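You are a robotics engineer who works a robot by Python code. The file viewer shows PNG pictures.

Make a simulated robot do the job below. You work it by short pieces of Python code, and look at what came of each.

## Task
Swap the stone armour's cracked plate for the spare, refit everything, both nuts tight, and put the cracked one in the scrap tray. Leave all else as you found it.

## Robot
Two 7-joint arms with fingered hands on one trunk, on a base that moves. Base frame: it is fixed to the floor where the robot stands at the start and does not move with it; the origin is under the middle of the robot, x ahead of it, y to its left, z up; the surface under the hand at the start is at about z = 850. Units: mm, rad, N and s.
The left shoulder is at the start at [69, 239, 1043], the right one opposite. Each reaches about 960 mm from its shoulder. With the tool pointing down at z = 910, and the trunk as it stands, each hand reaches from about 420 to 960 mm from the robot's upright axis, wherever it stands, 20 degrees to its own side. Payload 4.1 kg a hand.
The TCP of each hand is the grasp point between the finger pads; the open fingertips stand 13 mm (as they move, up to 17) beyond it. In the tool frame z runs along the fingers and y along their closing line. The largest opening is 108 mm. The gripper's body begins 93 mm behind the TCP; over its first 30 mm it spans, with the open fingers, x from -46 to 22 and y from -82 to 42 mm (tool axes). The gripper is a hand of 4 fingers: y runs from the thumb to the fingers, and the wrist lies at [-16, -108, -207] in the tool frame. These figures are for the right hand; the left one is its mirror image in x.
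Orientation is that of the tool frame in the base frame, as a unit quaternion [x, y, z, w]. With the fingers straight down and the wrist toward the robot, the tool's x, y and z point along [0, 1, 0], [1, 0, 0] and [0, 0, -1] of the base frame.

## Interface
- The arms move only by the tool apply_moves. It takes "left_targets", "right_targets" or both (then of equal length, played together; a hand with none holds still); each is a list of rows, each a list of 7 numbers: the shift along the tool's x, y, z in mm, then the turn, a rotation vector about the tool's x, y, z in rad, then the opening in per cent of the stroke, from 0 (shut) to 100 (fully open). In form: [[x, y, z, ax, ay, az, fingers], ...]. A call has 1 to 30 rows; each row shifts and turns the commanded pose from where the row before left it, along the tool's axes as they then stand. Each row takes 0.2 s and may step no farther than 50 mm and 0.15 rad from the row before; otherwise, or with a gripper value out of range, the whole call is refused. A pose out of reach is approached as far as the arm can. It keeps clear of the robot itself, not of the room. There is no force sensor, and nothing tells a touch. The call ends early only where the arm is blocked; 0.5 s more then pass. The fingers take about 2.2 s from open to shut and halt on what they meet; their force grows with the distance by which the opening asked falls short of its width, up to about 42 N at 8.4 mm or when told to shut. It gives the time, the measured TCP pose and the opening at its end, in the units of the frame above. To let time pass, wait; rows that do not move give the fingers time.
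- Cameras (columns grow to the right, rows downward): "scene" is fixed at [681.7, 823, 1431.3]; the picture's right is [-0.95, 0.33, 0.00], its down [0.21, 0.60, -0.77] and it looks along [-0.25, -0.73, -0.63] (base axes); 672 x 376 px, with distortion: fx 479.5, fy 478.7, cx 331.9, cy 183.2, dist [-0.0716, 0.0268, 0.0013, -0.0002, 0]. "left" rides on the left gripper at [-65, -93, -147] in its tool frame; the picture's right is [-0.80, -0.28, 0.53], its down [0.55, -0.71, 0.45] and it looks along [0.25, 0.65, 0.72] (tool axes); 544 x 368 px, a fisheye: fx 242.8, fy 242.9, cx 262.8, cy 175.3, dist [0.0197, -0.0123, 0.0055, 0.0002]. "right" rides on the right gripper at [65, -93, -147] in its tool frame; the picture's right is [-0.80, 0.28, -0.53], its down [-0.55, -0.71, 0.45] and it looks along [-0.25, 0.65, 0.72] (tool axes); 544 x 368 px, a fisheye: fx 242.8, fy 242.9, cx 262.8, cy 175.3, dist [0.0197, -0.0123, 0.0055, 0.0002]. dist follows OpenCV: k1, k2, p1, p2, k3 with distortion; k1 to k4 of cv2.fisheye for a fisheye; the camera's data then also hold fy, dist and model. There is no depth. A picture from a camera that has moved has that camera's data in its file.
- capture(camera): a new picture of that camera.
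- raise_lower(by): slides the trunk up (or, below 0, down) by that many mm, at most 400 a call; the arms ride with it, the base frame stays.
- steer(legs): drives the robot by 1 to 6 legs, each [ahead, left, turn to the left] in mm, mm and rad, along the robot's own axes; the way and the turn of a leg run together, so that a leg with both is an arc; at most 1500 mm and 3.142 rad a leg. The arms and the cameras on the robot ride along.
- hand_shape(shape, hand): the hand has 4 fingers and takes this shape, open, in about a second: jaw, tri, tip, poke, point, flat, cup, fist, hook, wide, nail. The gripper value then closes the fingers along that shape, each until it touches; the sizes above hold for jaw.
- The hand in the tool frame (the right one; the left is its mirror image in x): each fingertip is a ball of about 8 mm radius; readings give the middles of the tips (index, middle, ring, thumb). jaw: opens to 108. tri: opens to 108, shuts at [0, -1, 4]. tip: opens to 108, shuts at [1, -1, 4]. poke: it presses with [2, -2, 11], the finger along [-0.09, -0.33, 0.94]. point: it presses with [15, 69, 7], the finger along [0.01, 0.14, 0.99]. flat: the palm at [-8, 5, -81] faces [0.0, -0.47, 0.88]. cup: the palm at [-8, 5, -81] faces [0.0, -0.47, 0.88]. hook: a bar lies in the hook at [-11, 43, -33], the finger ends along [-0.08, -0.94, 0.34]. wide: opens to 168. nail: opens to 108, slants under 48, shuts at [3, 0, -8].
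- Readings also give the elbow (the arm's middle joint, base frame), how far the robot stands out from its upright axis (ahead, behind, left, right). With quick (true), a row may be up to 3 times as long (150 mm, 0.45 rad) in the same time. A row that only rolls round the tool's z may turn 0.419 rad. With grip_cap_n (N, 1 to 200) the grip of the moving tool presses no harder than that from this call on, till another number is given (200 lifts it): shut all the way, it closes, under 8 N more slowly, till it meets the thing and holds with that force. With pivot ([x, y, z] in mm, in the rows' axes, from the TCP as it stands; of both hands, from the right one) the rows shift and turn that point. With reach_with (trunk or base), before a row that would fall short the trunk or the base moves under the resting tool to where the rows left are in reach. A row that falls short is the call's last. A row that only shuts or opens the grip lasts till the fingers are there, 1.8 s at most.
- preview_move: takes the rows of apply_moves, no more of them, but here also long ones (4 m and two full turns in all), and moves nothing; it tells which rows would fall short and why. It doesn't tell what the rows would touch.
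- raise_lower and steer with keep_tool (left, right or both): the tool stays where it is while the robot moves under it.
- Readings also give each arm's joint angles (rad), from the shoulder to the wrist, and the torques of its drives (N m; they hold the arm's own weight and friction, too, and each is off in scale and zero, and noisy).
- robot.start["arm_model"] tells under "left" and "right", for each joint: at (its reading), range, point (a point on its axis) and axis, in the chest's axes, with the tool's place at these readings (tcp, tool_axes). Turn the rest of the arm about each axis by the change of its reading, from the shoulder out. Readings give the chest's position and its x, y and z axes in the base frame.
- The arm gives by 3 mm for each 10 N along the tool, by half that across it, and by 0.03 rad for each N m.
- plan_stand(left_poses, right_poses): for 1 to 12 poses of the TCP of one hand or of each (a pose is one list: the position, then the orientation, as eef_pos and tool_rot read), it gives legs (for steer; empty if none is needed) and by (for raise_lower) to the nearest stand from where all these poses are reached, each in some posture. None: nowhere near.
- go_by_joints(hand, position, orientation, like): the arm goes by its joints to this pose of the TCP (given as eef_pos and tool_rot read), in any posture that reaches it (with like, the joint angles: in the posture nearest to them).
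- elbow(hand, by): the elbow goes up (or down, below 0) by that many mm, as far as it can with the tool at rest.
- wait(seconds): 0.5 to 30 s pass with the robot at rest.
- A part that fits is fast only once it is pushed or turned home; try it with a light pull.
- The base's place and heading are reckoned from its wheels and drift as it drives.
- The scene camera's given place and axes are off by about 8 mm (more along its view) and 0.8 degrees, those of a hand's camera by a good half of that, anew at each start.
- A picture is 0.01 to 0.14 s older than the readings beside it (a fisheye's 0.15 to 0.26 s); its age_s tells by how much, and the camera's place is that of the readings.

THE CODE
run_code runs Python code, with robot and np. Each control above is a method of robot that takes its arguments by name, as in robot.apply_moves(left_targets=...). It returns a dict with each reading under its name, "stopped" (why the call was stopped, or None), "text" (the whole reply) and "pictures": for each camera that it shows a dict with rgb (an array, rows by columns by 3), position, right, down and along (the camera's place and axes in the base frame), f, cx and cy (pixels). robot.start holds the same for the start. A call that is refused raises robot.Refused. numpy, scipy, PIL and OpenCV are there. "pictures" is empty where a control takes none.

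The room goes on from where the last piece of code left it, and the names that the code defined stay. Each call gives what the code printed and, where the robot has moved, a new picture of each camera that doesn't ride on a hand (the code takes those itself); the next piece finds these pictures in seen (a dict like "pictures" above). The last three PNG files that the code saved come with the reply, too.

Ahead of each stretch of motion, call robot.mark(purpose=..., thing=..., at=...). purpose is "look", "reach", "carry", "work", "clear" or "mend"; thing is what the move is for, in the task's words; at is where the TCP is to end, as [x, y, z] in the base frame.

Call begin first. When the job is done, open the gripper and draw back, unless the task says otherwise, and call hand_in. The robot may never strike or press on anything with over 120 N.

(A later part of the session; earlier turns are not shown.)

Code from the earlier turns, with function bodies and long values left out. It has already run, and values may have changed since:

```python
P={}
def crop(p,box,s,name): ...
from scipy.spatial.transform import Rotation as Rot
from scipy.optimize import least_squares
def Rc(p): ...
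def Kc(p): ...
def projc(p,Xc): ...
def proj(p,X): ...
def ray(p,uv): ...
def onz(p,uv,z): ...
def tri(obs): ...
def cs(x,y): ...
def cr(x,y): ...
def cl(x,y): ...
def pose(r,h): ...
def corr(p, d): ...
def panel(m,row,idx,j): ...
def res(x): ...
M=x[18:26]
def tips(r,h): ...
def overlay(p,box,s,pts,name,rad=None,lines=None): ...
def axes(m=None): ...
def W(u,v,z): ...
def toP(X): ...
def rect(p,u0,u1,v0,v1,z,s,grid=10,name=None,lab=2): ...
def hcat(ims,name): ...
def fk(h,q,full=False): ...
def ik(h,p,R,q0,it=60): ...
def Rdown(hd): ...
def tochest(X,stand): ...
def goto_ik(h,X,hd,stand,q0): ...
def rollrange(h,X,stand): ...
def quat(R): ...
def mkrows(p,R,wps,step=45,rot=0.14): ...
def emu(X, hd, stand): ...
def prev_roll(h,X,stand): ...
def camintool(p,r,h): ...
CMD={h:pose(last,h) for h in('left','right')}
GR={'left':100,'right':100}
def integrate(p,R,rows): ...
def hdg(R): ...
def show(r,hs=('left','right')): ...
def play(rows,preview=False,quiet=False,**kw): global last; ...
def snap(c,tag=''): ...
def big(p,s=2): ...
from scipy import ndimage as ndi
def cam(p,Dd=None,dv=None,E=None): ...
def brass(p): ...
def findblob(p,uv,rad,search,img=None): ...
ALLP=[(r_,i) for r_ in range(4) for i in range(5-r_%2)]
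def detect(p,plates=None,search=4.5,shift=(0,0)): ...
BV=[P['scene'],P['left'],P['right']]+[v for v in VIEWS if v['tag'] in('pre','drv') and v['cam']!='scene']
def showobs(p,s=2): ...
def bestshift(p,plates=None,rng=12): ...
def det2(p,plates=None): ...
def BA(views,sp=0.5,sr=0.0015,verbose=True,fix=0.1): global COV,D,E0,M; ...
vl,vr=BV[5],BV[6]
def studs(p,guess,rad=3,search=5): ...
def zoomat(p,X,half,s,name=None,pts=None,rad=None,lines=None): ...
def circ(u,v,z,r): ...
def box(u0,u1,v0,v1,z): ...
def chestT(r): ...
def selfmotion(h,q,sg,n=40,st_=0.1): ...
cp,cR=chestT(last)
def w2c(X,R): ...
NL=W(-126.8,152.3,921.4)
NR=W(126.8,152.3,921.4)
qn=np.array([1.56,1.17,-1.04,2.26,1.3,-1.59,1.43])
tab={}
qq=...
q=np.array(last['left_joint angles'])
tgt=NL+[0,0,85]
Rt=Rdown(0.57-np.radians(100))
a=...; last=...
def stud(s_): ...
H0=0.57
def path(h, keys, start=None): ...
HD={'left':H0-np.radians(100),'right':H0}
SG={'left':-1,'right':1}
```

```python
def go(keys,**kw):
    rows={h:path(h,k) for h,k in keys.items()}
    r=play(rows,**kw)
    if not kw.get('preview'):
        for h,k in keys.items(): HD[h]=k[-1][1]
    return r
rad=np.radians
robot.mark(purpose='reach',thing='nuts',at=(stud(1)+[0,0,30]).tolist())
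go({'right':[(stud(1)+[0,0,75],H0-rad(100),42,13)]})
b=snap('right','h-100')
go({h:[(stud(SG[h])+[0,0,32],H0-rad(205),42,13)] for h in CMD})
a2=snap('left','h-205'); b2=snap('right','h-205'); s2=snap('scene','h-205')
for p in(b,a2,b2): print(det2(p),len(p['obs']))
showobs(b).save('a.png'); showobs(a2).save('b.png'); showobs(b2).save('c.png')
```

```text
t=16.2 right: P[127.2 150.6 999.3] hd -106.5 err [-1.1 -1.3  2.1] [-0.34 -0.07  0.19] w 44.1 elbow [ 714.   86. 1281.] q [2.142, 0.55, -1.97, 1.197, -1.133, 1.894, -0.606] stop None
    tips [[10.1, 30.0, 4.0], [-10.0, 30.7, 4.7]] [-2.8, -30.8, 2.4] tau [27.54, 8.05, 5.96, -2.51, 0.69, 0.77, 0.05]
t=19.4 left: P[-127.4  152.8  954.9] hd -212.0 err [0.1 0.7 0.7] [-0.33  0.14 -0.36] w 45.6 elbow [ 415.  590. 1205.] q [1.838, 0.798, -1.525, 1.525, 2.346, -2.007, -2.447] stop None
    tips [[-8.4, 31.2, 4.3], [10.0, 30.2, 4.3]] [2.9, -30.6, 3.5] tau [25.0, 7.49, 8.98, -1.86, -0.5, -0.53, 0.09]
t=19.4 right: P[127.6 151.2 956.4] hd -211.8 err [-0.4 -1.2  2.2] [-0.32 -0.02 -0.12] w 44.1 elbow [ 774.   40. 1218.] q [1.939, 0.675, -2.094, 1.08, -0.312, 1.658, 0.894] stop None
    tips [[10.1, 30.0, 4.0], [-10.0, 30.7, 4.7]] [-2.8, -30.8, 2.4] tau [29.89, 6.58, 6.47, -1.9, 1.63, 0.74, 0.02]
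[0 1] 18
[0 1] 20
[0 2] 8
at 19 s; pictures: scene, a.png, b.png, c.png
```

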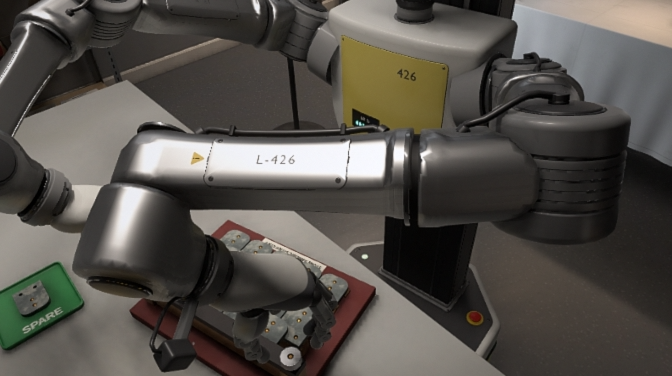

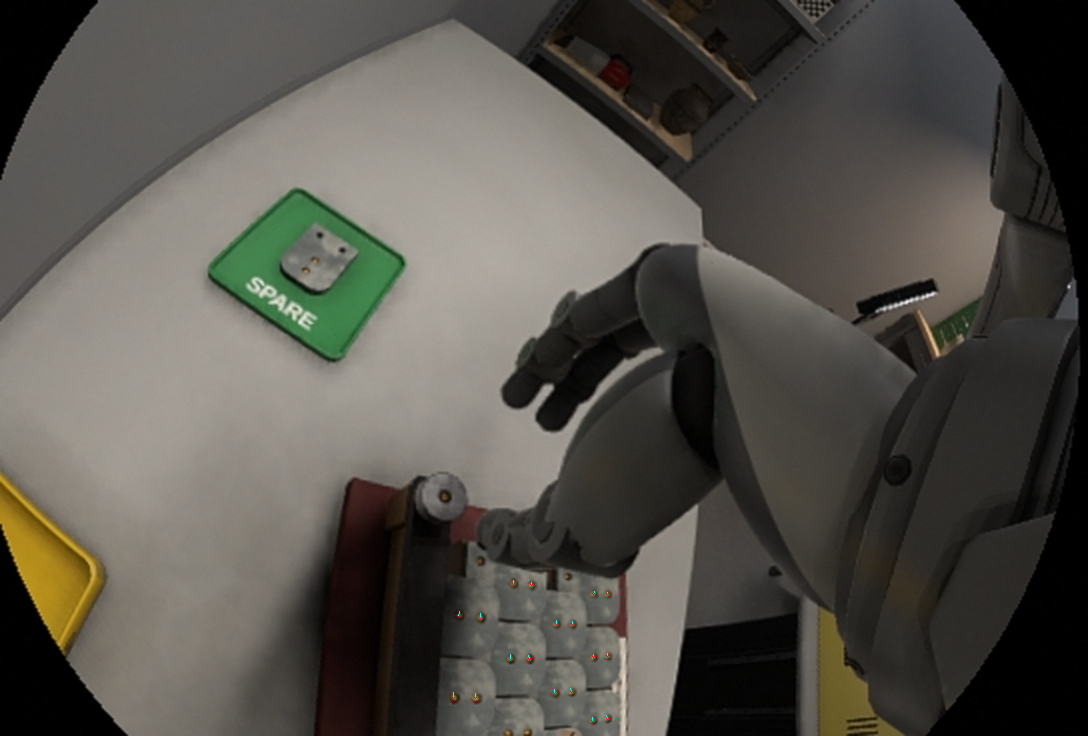

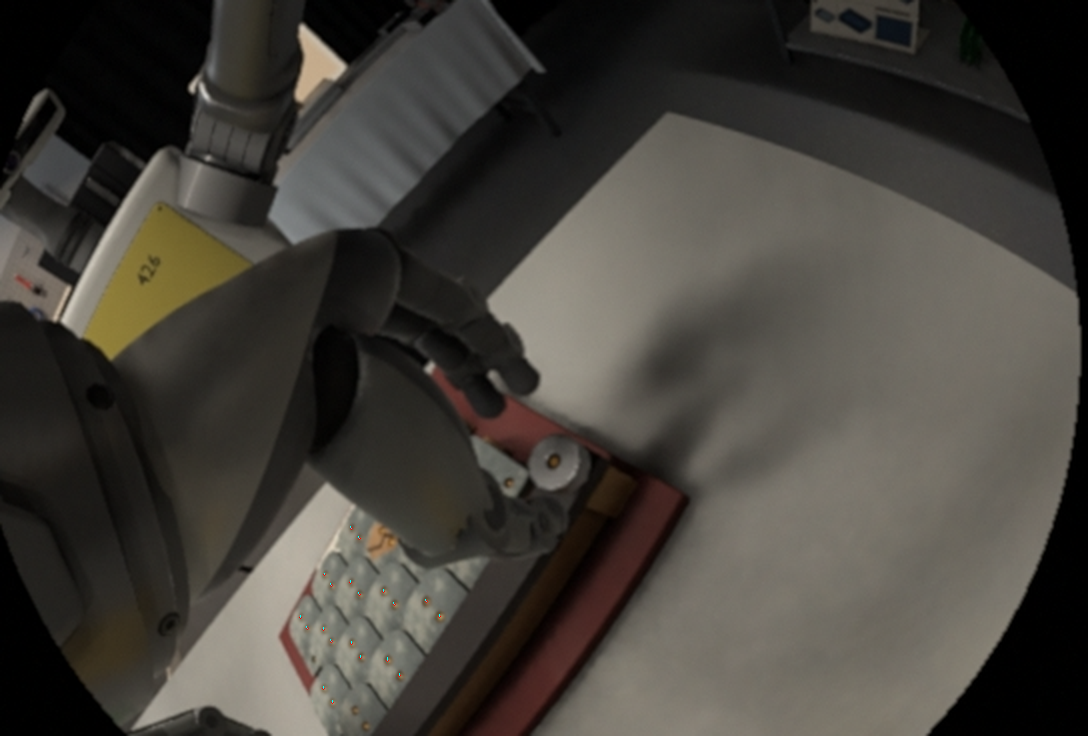

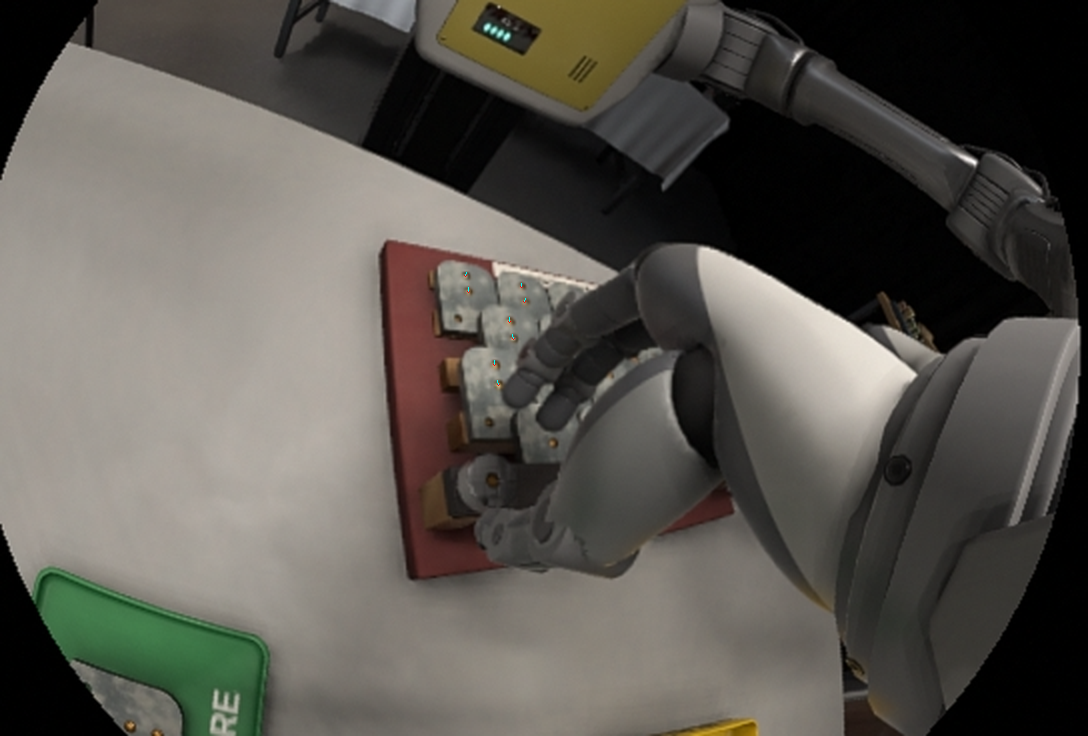

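```python
BV+= [b,a2,b2]; BA(BV)
for s_ in(-1,1):
    ob=[(cam(p),studs(p,stud(s_))) for p in BV]; ob=[o for o in ob if o[1] is not None]; X,e=tri(ob); print(s_,toP(X),e)
def tipsv(p,h=None):
    h=h or p['cam']; t,R=pose(p['rd'],h); dv=p.get('dv') if h==p['cam'] else None
    if dv is not None: t=t+dv[:3]; R=Rot.from_rotvec(dv[3:]).as_matrix()@R
    return (t+np.array(p['rd'][h+'_fingertips'])@R.T)[[0,1,3]]
hcat([overlay(cam(b),(230,160,310,300),7,tipsv(b),None,8),overlay(cam(a),(220,160,300,300),7,tipsv(a),None,8)],'a.png')
hcat([overlay(cam(a),(95,40,205,130),8,tipsv(a,'right'),None,8)],'b.png')
hcat([overlay(cam(vl),(410,0,520,80),7,tipsv(vl,'right'),None,8),overlay(cam(vr),(0,0,80,80),7,tipsv(vr,'left'),None,8)],'c.png')
```

```text
scene [ 7.53 -4.82  2.82 -0.58 -1.47  1.22] +- [1.52 2.44 1.86 0.12 0.12 0.1 ]
left [ 3.98  1.38 -1.3  -0.27  0.43  0.28] +- [1.4  1.2  1.83 0.08 0.07 0.07]
right [-1.68 -1.52 -4.61  0.6   0.12  0.13] +- [1.4  1.23 1.86 0.1  0.09 0.08]
M [602.9317, 323.0764, 873.9425, 0.689, 45.933, 37.9758, 8.0467, 12.9356] [0.31 0.32 2.53 0.   0.05 0.04 0.05 0.04]
E [ 0.47 -0.67 -0.23  0.    0.02  0.63]
scene start 34 rms 0.06 
left start 34 rms 0.09 [-0.19 -0.17 -0.02  0.01  0.02 -0.03]
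right start 34 rms 0.07 [ 0.03  0.08 -0.05 -0.   -0.01  0.03]
left pre 18 rms 0.14 [ 0.6  -0.02 -0.02  0.01 -0.05 -0.05]
right pre 6 rms 0.08 [-0.39  0.1  -0.13 -0.02  0.04  0.07]
left drv 34 rms 0.09 [-0.11 -0.19  0.58 -0.01 -0.01  0.1 ]
right drv 28 rms 0.07 [ 0.06 -0.32  0.67  0.01  0.04  0.06]
left h-100 32 rms 0.08 [ 0.07  0.64 -0.33  0.1   0.02 -0.03]
right h-100 18 rms 0.11 [ 0.43 -0.19 -0.37 -0.06 -0.03 -0.11]
left h-205 20 rms 0.10 [-0.29  0.02 -0.21  0.01  0.05  0.01]
right h-205 8 rms 0.11 [-0.13  0.11 -0.01  0.    0.02 -0.06]
-1 [-126.88  151.98  923.03] [[0.1, 0.0], [-0.1, 0.0], [-0.1, 0.1], [-0.2, -0.0], [0.1, -0.1], [-0.0, 0.5]]
1 [126.54 152.   923.13] [[0.0, -0.1], [0.0, -0.2], [0.0, -0.1], [-0.3, 0.3], [-0.3, -0.5]]
at 19 s; pictures: a.png, b.png, c.png
```

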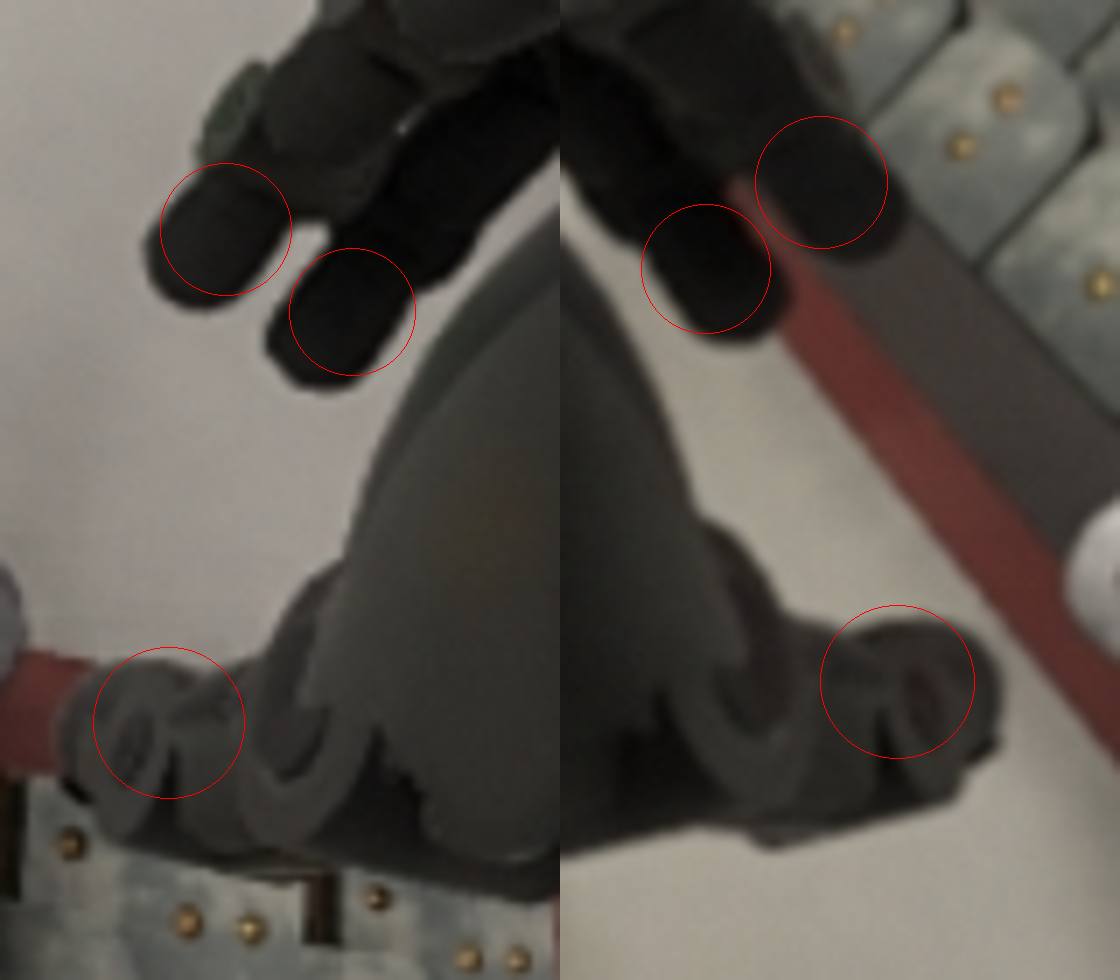

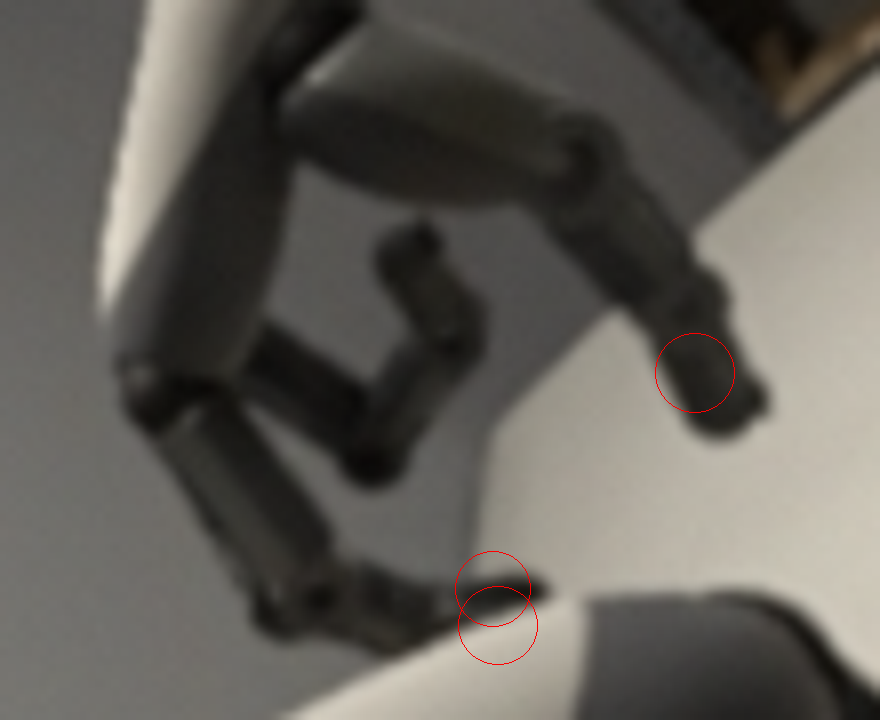

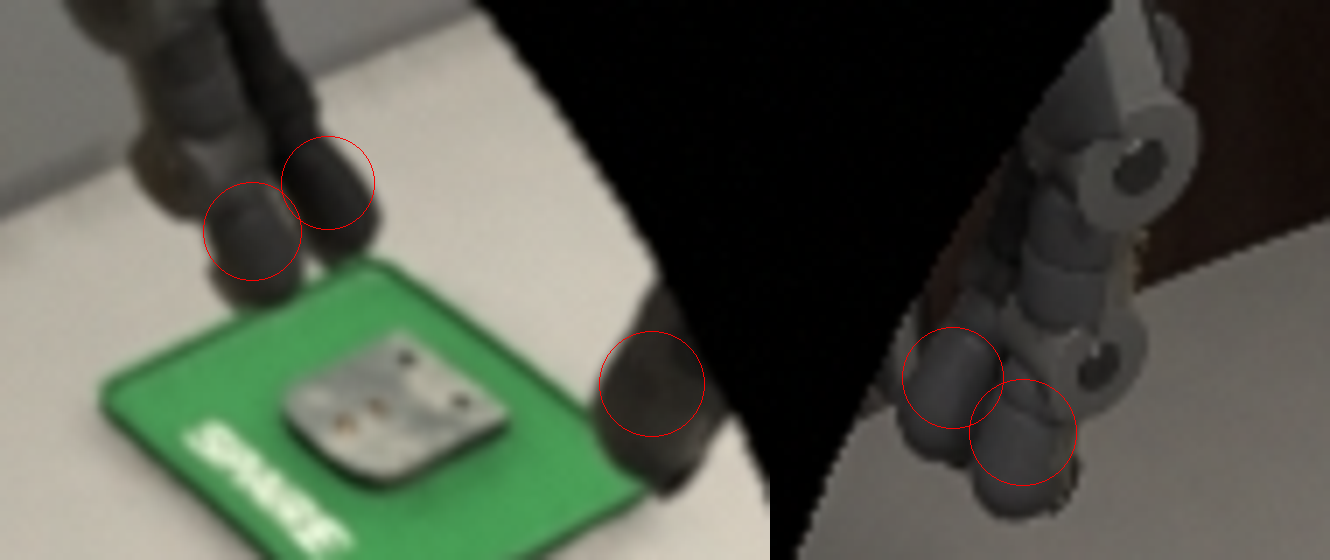

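```python
def intool(p,h):
    q=cam(p); t,R=pose(p['rd'],h); dv=p.get('dv') if h==p['cam'] else None
    if dv is not None: t=t+dv[:3]; R=Rot.from_rotvec(dv[3:]).as_matrix()@R
    q=dict(q); q['position']=R.T@(q['position']-t); q['right'],q['down'],q['along']=Rc(q)@R; return q
def px(x,y,o,s): return np.array([o[0]+(x+.5)/s-.5,o[1]+(y+.5)/s-.5])
print('R index',tri([(intool(b,'right'),px(202,253,(230,160),7)),(intool(vl,'right'),px(257,268,(410,0),7))]))
print('R middle',tri([(intool(b,'right'),px(324,334,(230,160),7)),(intool(vl,'right'),px(340,225,(410,0),7))]))
print('R thumb',tri([(intool(b,'right'),px(122,728,(230,160),7)),(intool(a,'right'),px(718,403,(95,40),8)),(intool(vl,'right'),px(645,440,(410,0),7))]))
print('L index',tri([(intool(a,'left'),px(850-560,205,(220,160),7)),(intool(vr,'left'),px(1020-770,472,(0,0),7))]))
print('L middle',tri([(intool(a,'left'),px(733-560,290,(220,160),7)),(intool(vr,'left'),px(945-770,417,(0,0),7))]))
print('table corner FL',tri([(cam(P['left']),np.array([271.5,362])),(cam(a2),np.array([334,56]))]))
print('table corner FR',tri([(cam(P['scene']),np.array([127,80.5])),(cam(a),np.array([252,11.5]))]))
hcat([zoomat(a,W(-143,-30,860),25,10),zoomat(a,W(-143,190,860),25,10),zoomat(b2,W(143,190,860),25,10)],'a.png')
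crop(b2,(180,110,300,300),7,'b.png')
```

```text
R index (array([ 9.39, 30.31, 10.89]), [[0.0, -0.0], [0.0, 0.0]])
R middle (array([-10.28,  29.59,  11.31]), [[-0.3, 0.7], [-0.5, -0.5]])
R thumb (array([ -1.7 , -30.48,  10.41]), [[0.2, 0.1], [0.6, -0.3], [-0.8, -0.7]])
L index (array([-9.02, 29.43,  9.35]), [[0.3, 0.3], [0.2, -0.4]])
L middle (array([ 9.43, 28.2 ,  8.86]), [[0.3, 0.3], [0.1, -0.4]])
table corner FL (array([345.9 , 671.09, 841.94]), [[-1.6, 0.8], [-0.6, 1.2]])
table corner FR (array([ 846.36, -477.64,  840.64]), [[0.1, -0.2], [-0.0, 0.1]])
at 19 s; pictures: a.png, b.png
```

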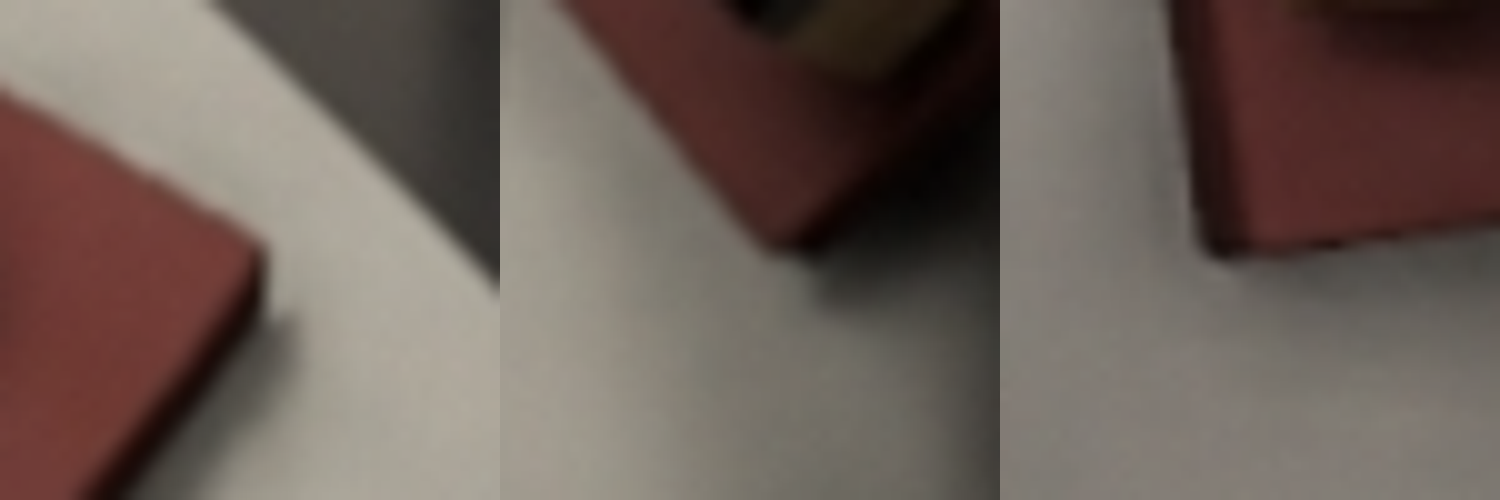

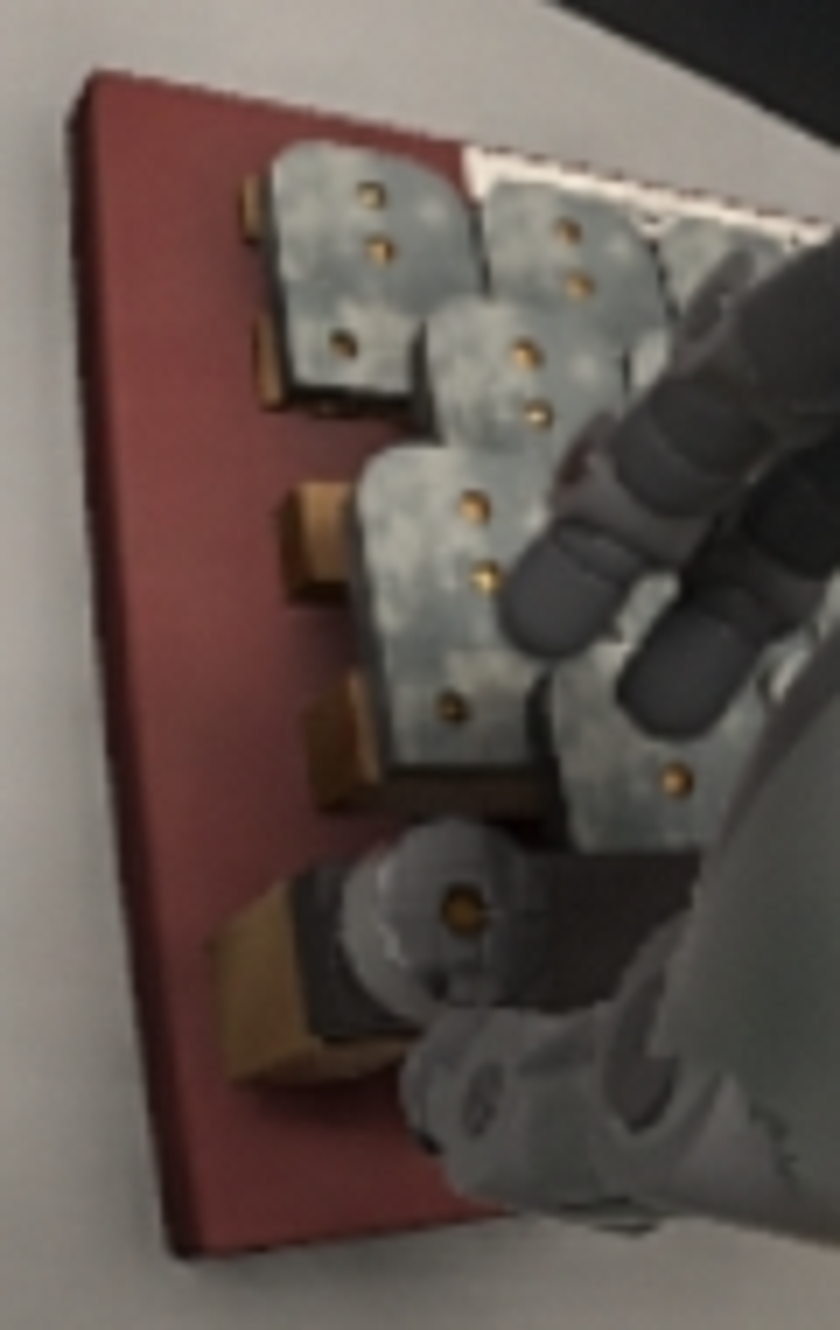

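```python
def stud(s_): return W(s_*126.7,152.0,M[2]+49.1)
def nutpose(h,hd,z,off=(0,0,0)):
    R=Rdown(hd); p=stud(SG[h])-R[:,1]*1.4; p[2]=z; return p+np.array(off)
def err(h,r=None): return pose(r or last,h)[0]-CMD[h][0]
ZN={'left':928.0,'right':929.5}
OFF={h:-err(h) for h in CMD}; print(OFF)
robot.mark(purpose='reach',thing='nuts',at=nutpose('right',HD['right'],929.5).tolist())
go({h:[(nutpose(h,H0-rad(203),ZN[h]+8,OFF[h]),H0-rad(203),33,2),(nutpose(h,H0-rad(203),ZN[h],OFF[h]),H0-rad(203),31,2)] for h in CMD})
a=snap('left','at nut'); b=snap('right','at nut')
hcat([zoomat(a,stud(-1),45,8),zoomat(b,stud(1),45,8)],'a.png')
```

```text
{'left': array([-0.08, -0.72, -0.73]), 'right': array([ 0.42,  1.22, -2.23])}
t=21.2 left: P[-125.4  153.5  927.5] hd -210.1 err [0.7 0.5 0.2] [ 0.15  0.18 -0.25] w 33.4 elbow [ 416.  592. 1197.] q [1.819, 0.785, -1.569, 1.531, 2.334, -1.943, -2.436] stop None
    tips [[-8.4, 24.8, 3.7], [9.7, 25.3, 3.7]] [1.8, -24.6, 3.2] tau [25.52, 7.18, 8.68, -2.13, -0.42, -0.6, 0.05]
t=21.2 right: P[127.9 152.6 930.2] hd -210.1 err [-0.6 -2.   2.9] [-0.25  0.06 -0.33] w 32.7 elbow [ 778.   46. 1203.] q [1.899, 0.654, -2.096, 1.068, -0.335, 1.642, 0.853] stop None
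    tips [[9.2, 24.3, 4.1], [-9.6, 24.8, 3.9]] [-1.9, -24.6, 2.8] tau [30.5, 6.08, 7.11, -2.43, 1.68, 0.81, 0.05]
at 21 s; pictures: scene, a.png
```

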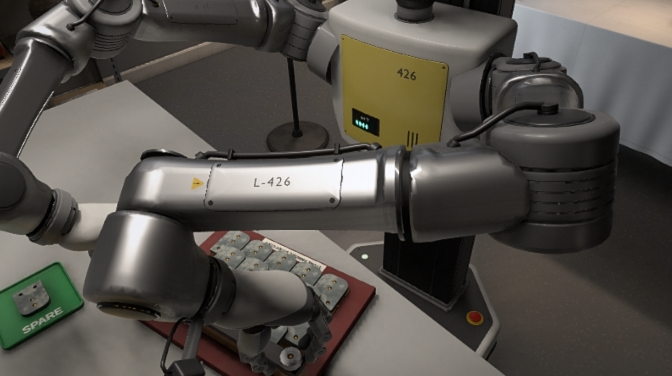

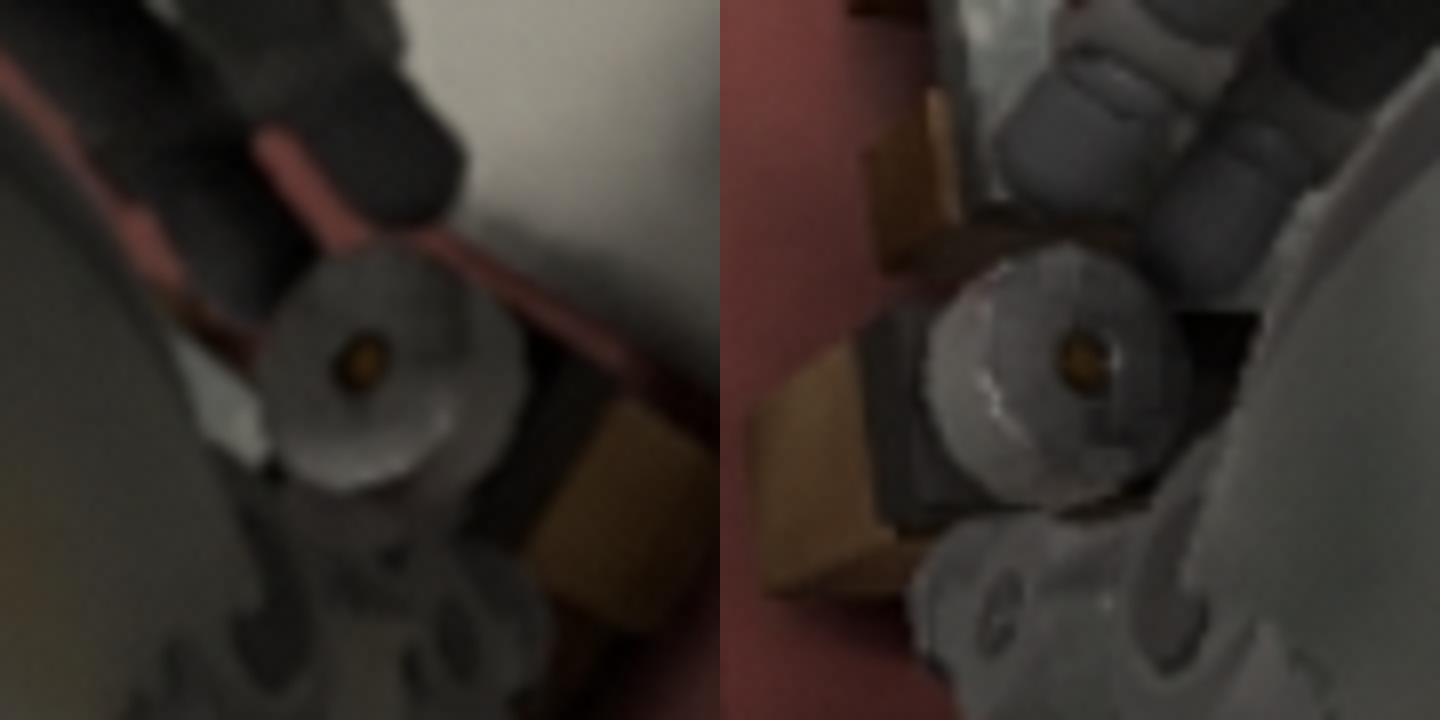

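```python
OFF={'left':np.array([-0.3,-0.6,-0.5]),'right':np.array([0.5,1.4,-2.3])}
robot.mark(purpose='work',thing='nuts',at=nutpose('right',H0+rad(37),930).tolist())
r=play({h:[[0,0,0,0,0,0,0]] for h in CMD})
a=snap('left','grip'); b=snap('right','grip')
def turn(hs,h0,h1,z0,z1,g=0,n=None,**kw):
    n=n or int(np.ceil(abs(rad(h1-h0))/0.148))
    keys={h:[(nutpose(h,H0+rad(h0+(h1-h0)*i/n),ZN[h]+z0+(z1-z0)*i/n,OFF[h]),H0+rad(h0+(h1-h0)*i/n),g,1) for i in range(1,n+1)] for h in hs}
    return go(keys,**kw)
r=turn(CMD,-203,-135,0,0.4)
a1=snap('left','t1'); b1=snap('right','t1')
hcat([zoomat(a,stud(-1),45,8),zoomat(b,stud(1),45,8)],'a.png')
hcat([zoomat(a1,stud(-1),45,8),zoomat(b1,stud(1),45,8)],'b.png')
```

```text
t=22.9 left: P[-123.1  153.8  926.8] hd -210.0 err [ 2.4 -1.1 -0.5] [ 0.13  0.34 -0.16] w 14.5 elbow [ 418.  589. 1199.] q [1.82, 0.785, -1.569, 1.532, 2.335, -1.943, -2.435] stop None
    tips [[-11.6, 14.4, 2.6], [8.3, 13.3, 2.4]] [-0.7, -9.1, 0.8] tau [24.99, 8.7, 8.32, -2.33, -1.15, -0.74, 0.13]
t=22.9 right: P[129.6 155.  929.6] hd -210.2 err [ 2.4 -1.8  2.3] [-0.26  0.22 -0.41] w 9.6 elbow [ 779.   44. 1202.] q [1.897, 0.653, -2.096, 1.065, -0.335, 1.646, 0.85] stop None
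    tips [[15.3, 10.6, 3.3], [-12.2, 14.3, 4.0]] [2.4, 0.3, -3.0] tau [29.79, 4.8, 5.89, -1.55, 0.84, 0.79, 0.11]
t=27.2 left: P[-131.3  155.4  931.2] hd -142.0 err [-0.3  4.9  3.3] [-0.02  0.92 -0.17] w 0.0 elbow [ 342.  631. 1205.] q [1.813, 1.011, -1.618, 1.55, 2.601, -1.457, -1.581] stop None
    tips [[-11.7, 6.6, 3.6], [12.1, -16.9, -9.2]] [-6.4, 16.6, -6.6] tau [22.18, 2.85, 9.44, 0.09, 1.73, 0.16, 0.18]
t=27.2 right: P[125.4 152.4 930.3] hd -142.0 err [-1.3 -1.5  2.7] [-0.43  0.28 -0.17] w 0.2 elbow [ 738.  114. 1218.] q [1.988, 0.469, -2.065, 1.007, -0.845, 1.925, -0.127] stop None
    tips [[10.6, 4.6, 3.8], [-10.9, -10.8, -2.6]] [7.5, 26.4, -10.6] tau [30.16, 8.22, 5.52, -2.26, 0.99, 1.03, 0.03]
at 29 s; pictures: scene, a.png, b.png
```

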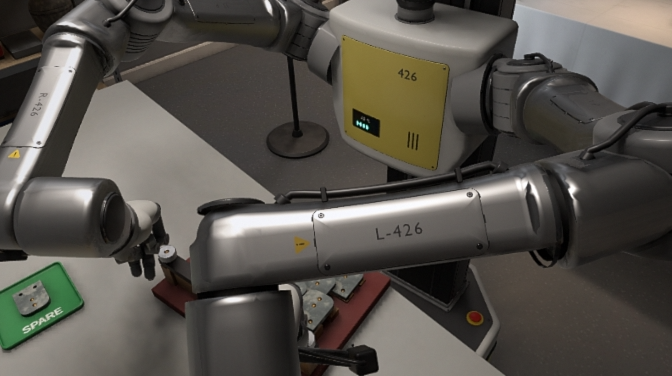

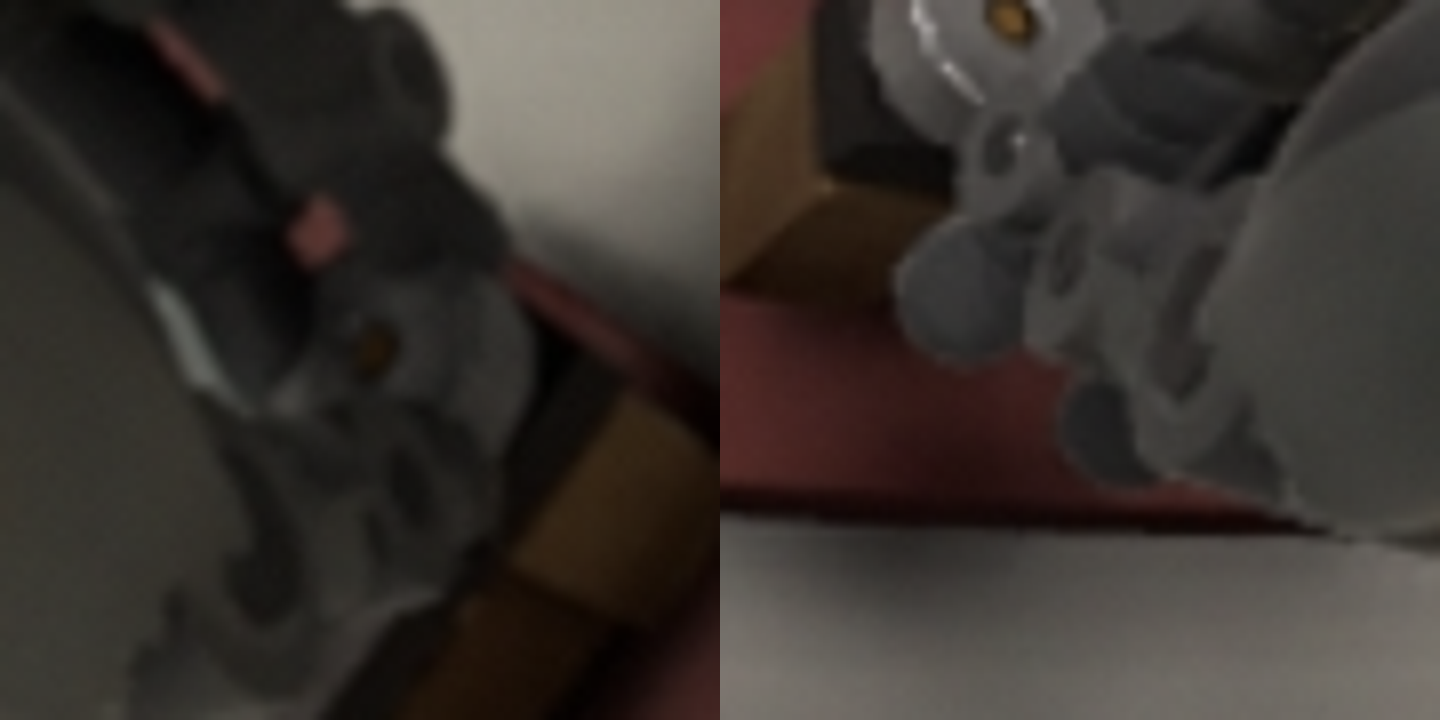

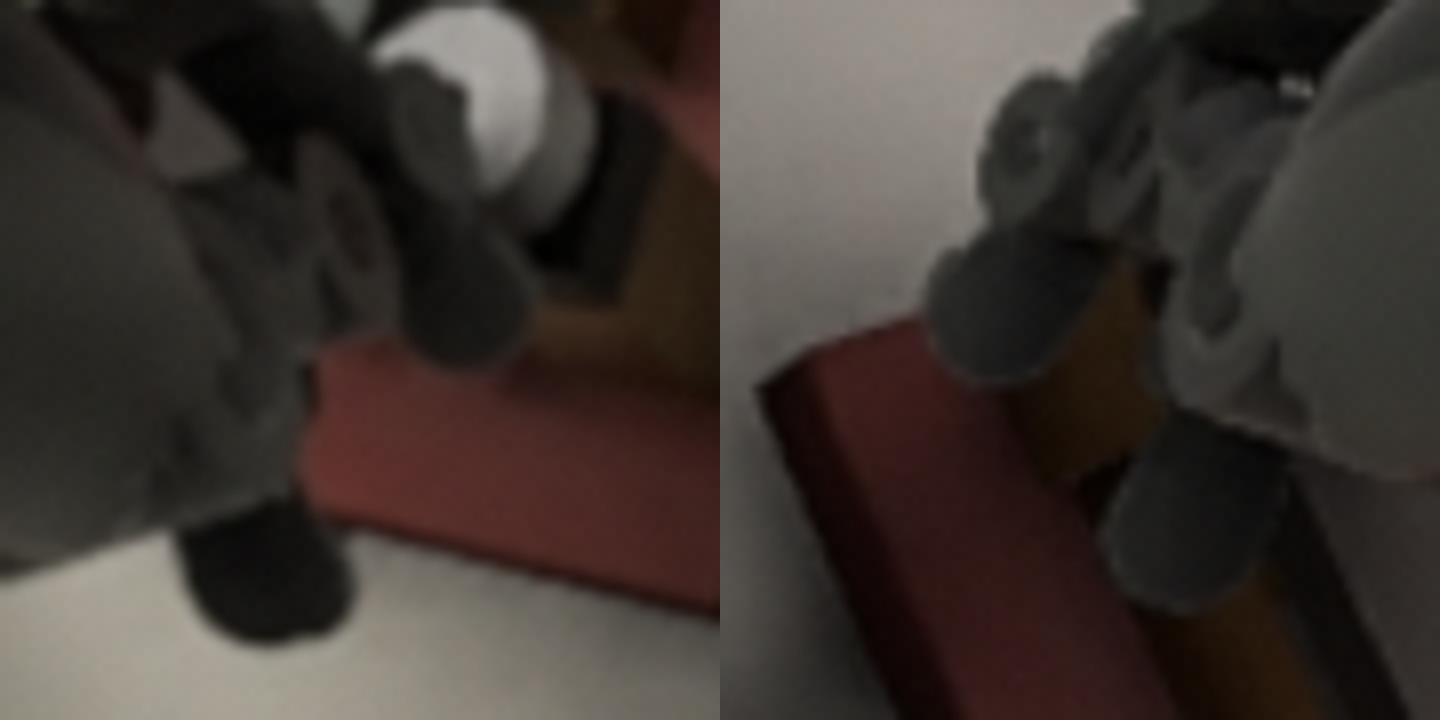

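```python
s3=snap('scene','slip'); a3=snap('left','slip'); b3=snap('right','slip')
big(a3).save('a.png'); big(b3).save('b.png')
hcat([big(a),big(b)],'c.png')
print(last['text'])
```

```text
time: 27.2
left_eef_pos: [639.4, 523.2, 931.2]
left_tool_rot: [0.994, -0.109, -0.008, 0.001]
left_width: 0.0
left_shape: tri
left_fingertips: [[-11.7, 6.6, 3.6], [12.1, -16.9, -9.2], [27.2, -3.9, -71.4], [-6.4, 16.6, -6.6]]
left_joint angles: [1.813, 1.011, -1.618, 1.55, 2.601, -1.457, -1.581]
left_joint torques: [22.18, 2.85, 9.44, 0.09, 1.73, 0.16, 0.18]
left_elbow: [342.5, 630.6, 1205.0]
right_eef_pos: [800.3, 323.2, 930.3]
right_tool_rot: [0.994, -0.109, -0.002, 0.004]
right_width: 0.2
right_shape: tri
right_fingertips: [[10.6, 4.6, 3.8], [-10.9, -10.8, -2.6], [-27.0, -6.1, -66.4], [7.5, 26.4, -10.6]]
right_joint angles: [1.988, 0.469, -2.065, 1.007, -0.845, 1.925, -0.127]
right_joint torques: [30.16, 8.22, 5.52, -2.26, 0.99, 1.03, 0.03]
right_elbow: [738.1, 114.5, 1218.5]
left joints allow a turn about the tool's z of: [1.396, -1.396]
right joints allow a turn about the tool's z of: [3.142, -3.142]
trunk travel left (down, up): [-551.0, 389.0]
robot x, y, heading: [240.7, 59.2, 0.57]
stands out: [772.0, 289.0, 509.0, 306.0]
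chest position: [245.4, 66.6, 1043.7]
chest axes: [[0.8424, 0.5388, -0.0055], [-0.5388, 0.8424, -0.0016], [0.0038, 0.0043, 1.0]]
at 32 s; pictures: a.png, b.png
```

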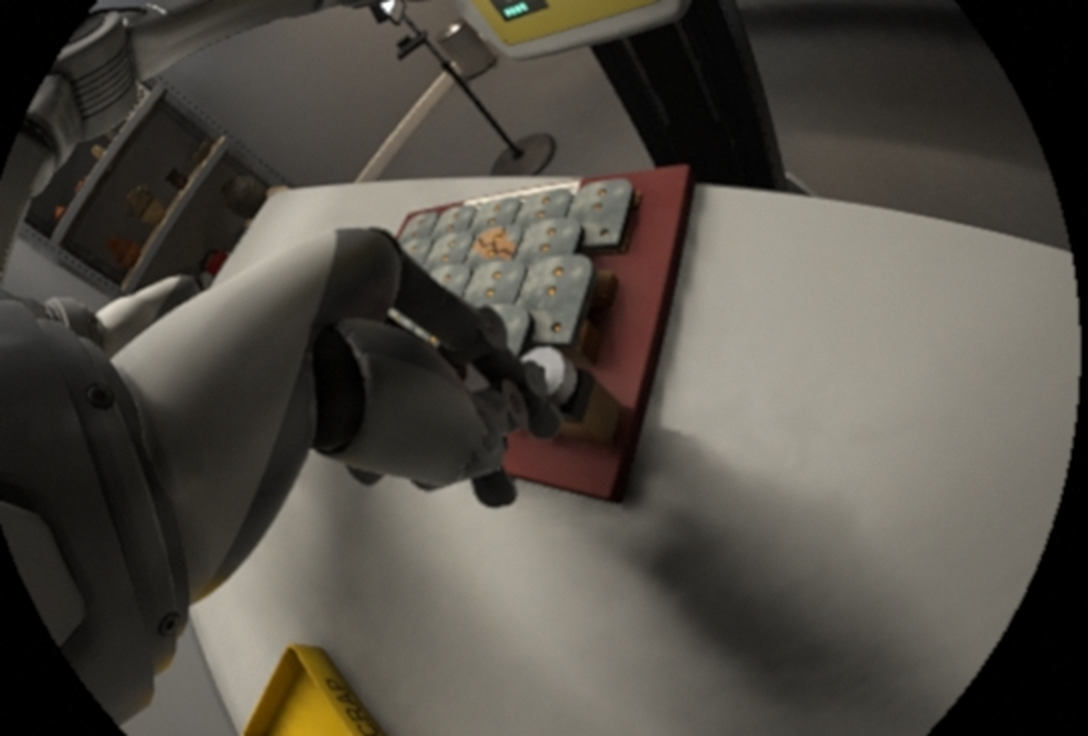

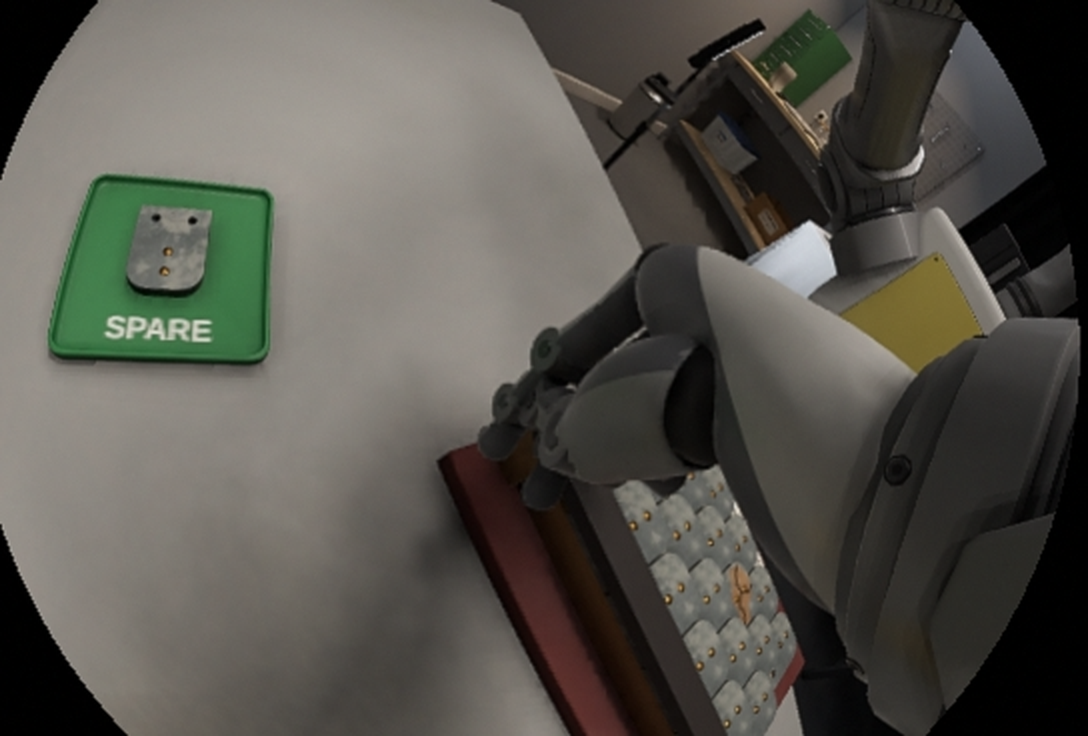

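```python
M0=M.copy()   # the board as found
def scoreM(views,m,plates=None):
    tot=0
    X=np.array([panel(m,*k,j) for k in (plates or ALLP) for j in(0,1) if k!=(1,1)])
    for q,g in views:
        uv=proj(q,X); tot+=ndi.map_coordinates(g,[uv[:,1],uv[:,0]],order=1).sum()
    return tot
def gmap(p,sig=1.5):
    b=brass(p); return ndi.gaussian_filter(np.clip(b-ndi.median_filter(b,11),0,40),sig)
def coarse(views,du,dv,dyaw,plates=None):
    vs=[(cam(p),gmap(p,2)) for p in views]; U,V=axes(); best=(-1,None)
    for a_ in dyaw:
        for u in du:
            for v in dv:
                m=M.copy(); m[:3]+=U*u+V*v; m[3]+=a_; s_=scoreM(vs,m,plates)
                if s_>best[0]: best=(s_,m)
    return best
def fitpanel(views,free=(0,1,3)):
    def res(x):
        m=M.copy(); m[list(free)]=x; return np.concatenate([(proj(cam(p),np.array([panel(m,*k) for k in p['obs']]))-np.array(list(p['obs'].values()))).ravel() for p in views if len(p['obs'])])
    s=least_squares(res,M[list(free)],loss='soft_l1',f_scale=.5); m=M.copy(); m[list(free)]=s.x; return m,np.sqrt(np.mean(s.fun**2))
sc_,m=coarse([s3,a3,b3],np.arange(-24,25,3),np.arange(-54,1,3),np.arange(-.12,.121,.02)); print(sc_,m)
M=m
for p in(s3,a3,b3): print(det2(p),len(p['obs']))
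M,e=fitpanel([s3,a3,b3]); print(M,e)
def moved():
    Uo,Vo=axes(M0); U,V=axes(); d=(M[:3]+V*80)-(M0[:3]+Vo*80); return round(d@Uo,1),round(d@Vo,1),round(np.degrees(M[3]-M0[3]),2)
print('moved',moved())
for h in CMD: print(h,toP(pose(last,h)[0]),'\n',toP(tips(last,h)))
showobs(a3).save('a.png'); showobs(b3).save('b.png')
```

```text
660.4572337985263 [569.42 307.14 873.94   0.63  45.93  37.98   8.05  12.94]
[0 1] 2
[0 1] 14
[0 0] 26
[570.54 307.72 873.94   0.64  45.93  37.98   8.05  12.94] 0.23144770908150403
moved (np.float64(-4.5), np.float64(-34.9), np.float64(-3.04))
left [-132.46  183.38  931.2 ] 
 [[-136.98  170.67  927.81]
 [-134.34  204.19  940.15]
 [-113.84  205.11 1002.15]
 [-126.32  166.74  937.96]]
right [124.01 194.04 930.3 ] 
 [[135.04 197.5  926.51]
 [108.69 195.05 932.84]
 [ 99.43 181.46 996.73]
 [146.97 179.14 941.1 ]]
at 32 s; pictures: a.png, b.png
```

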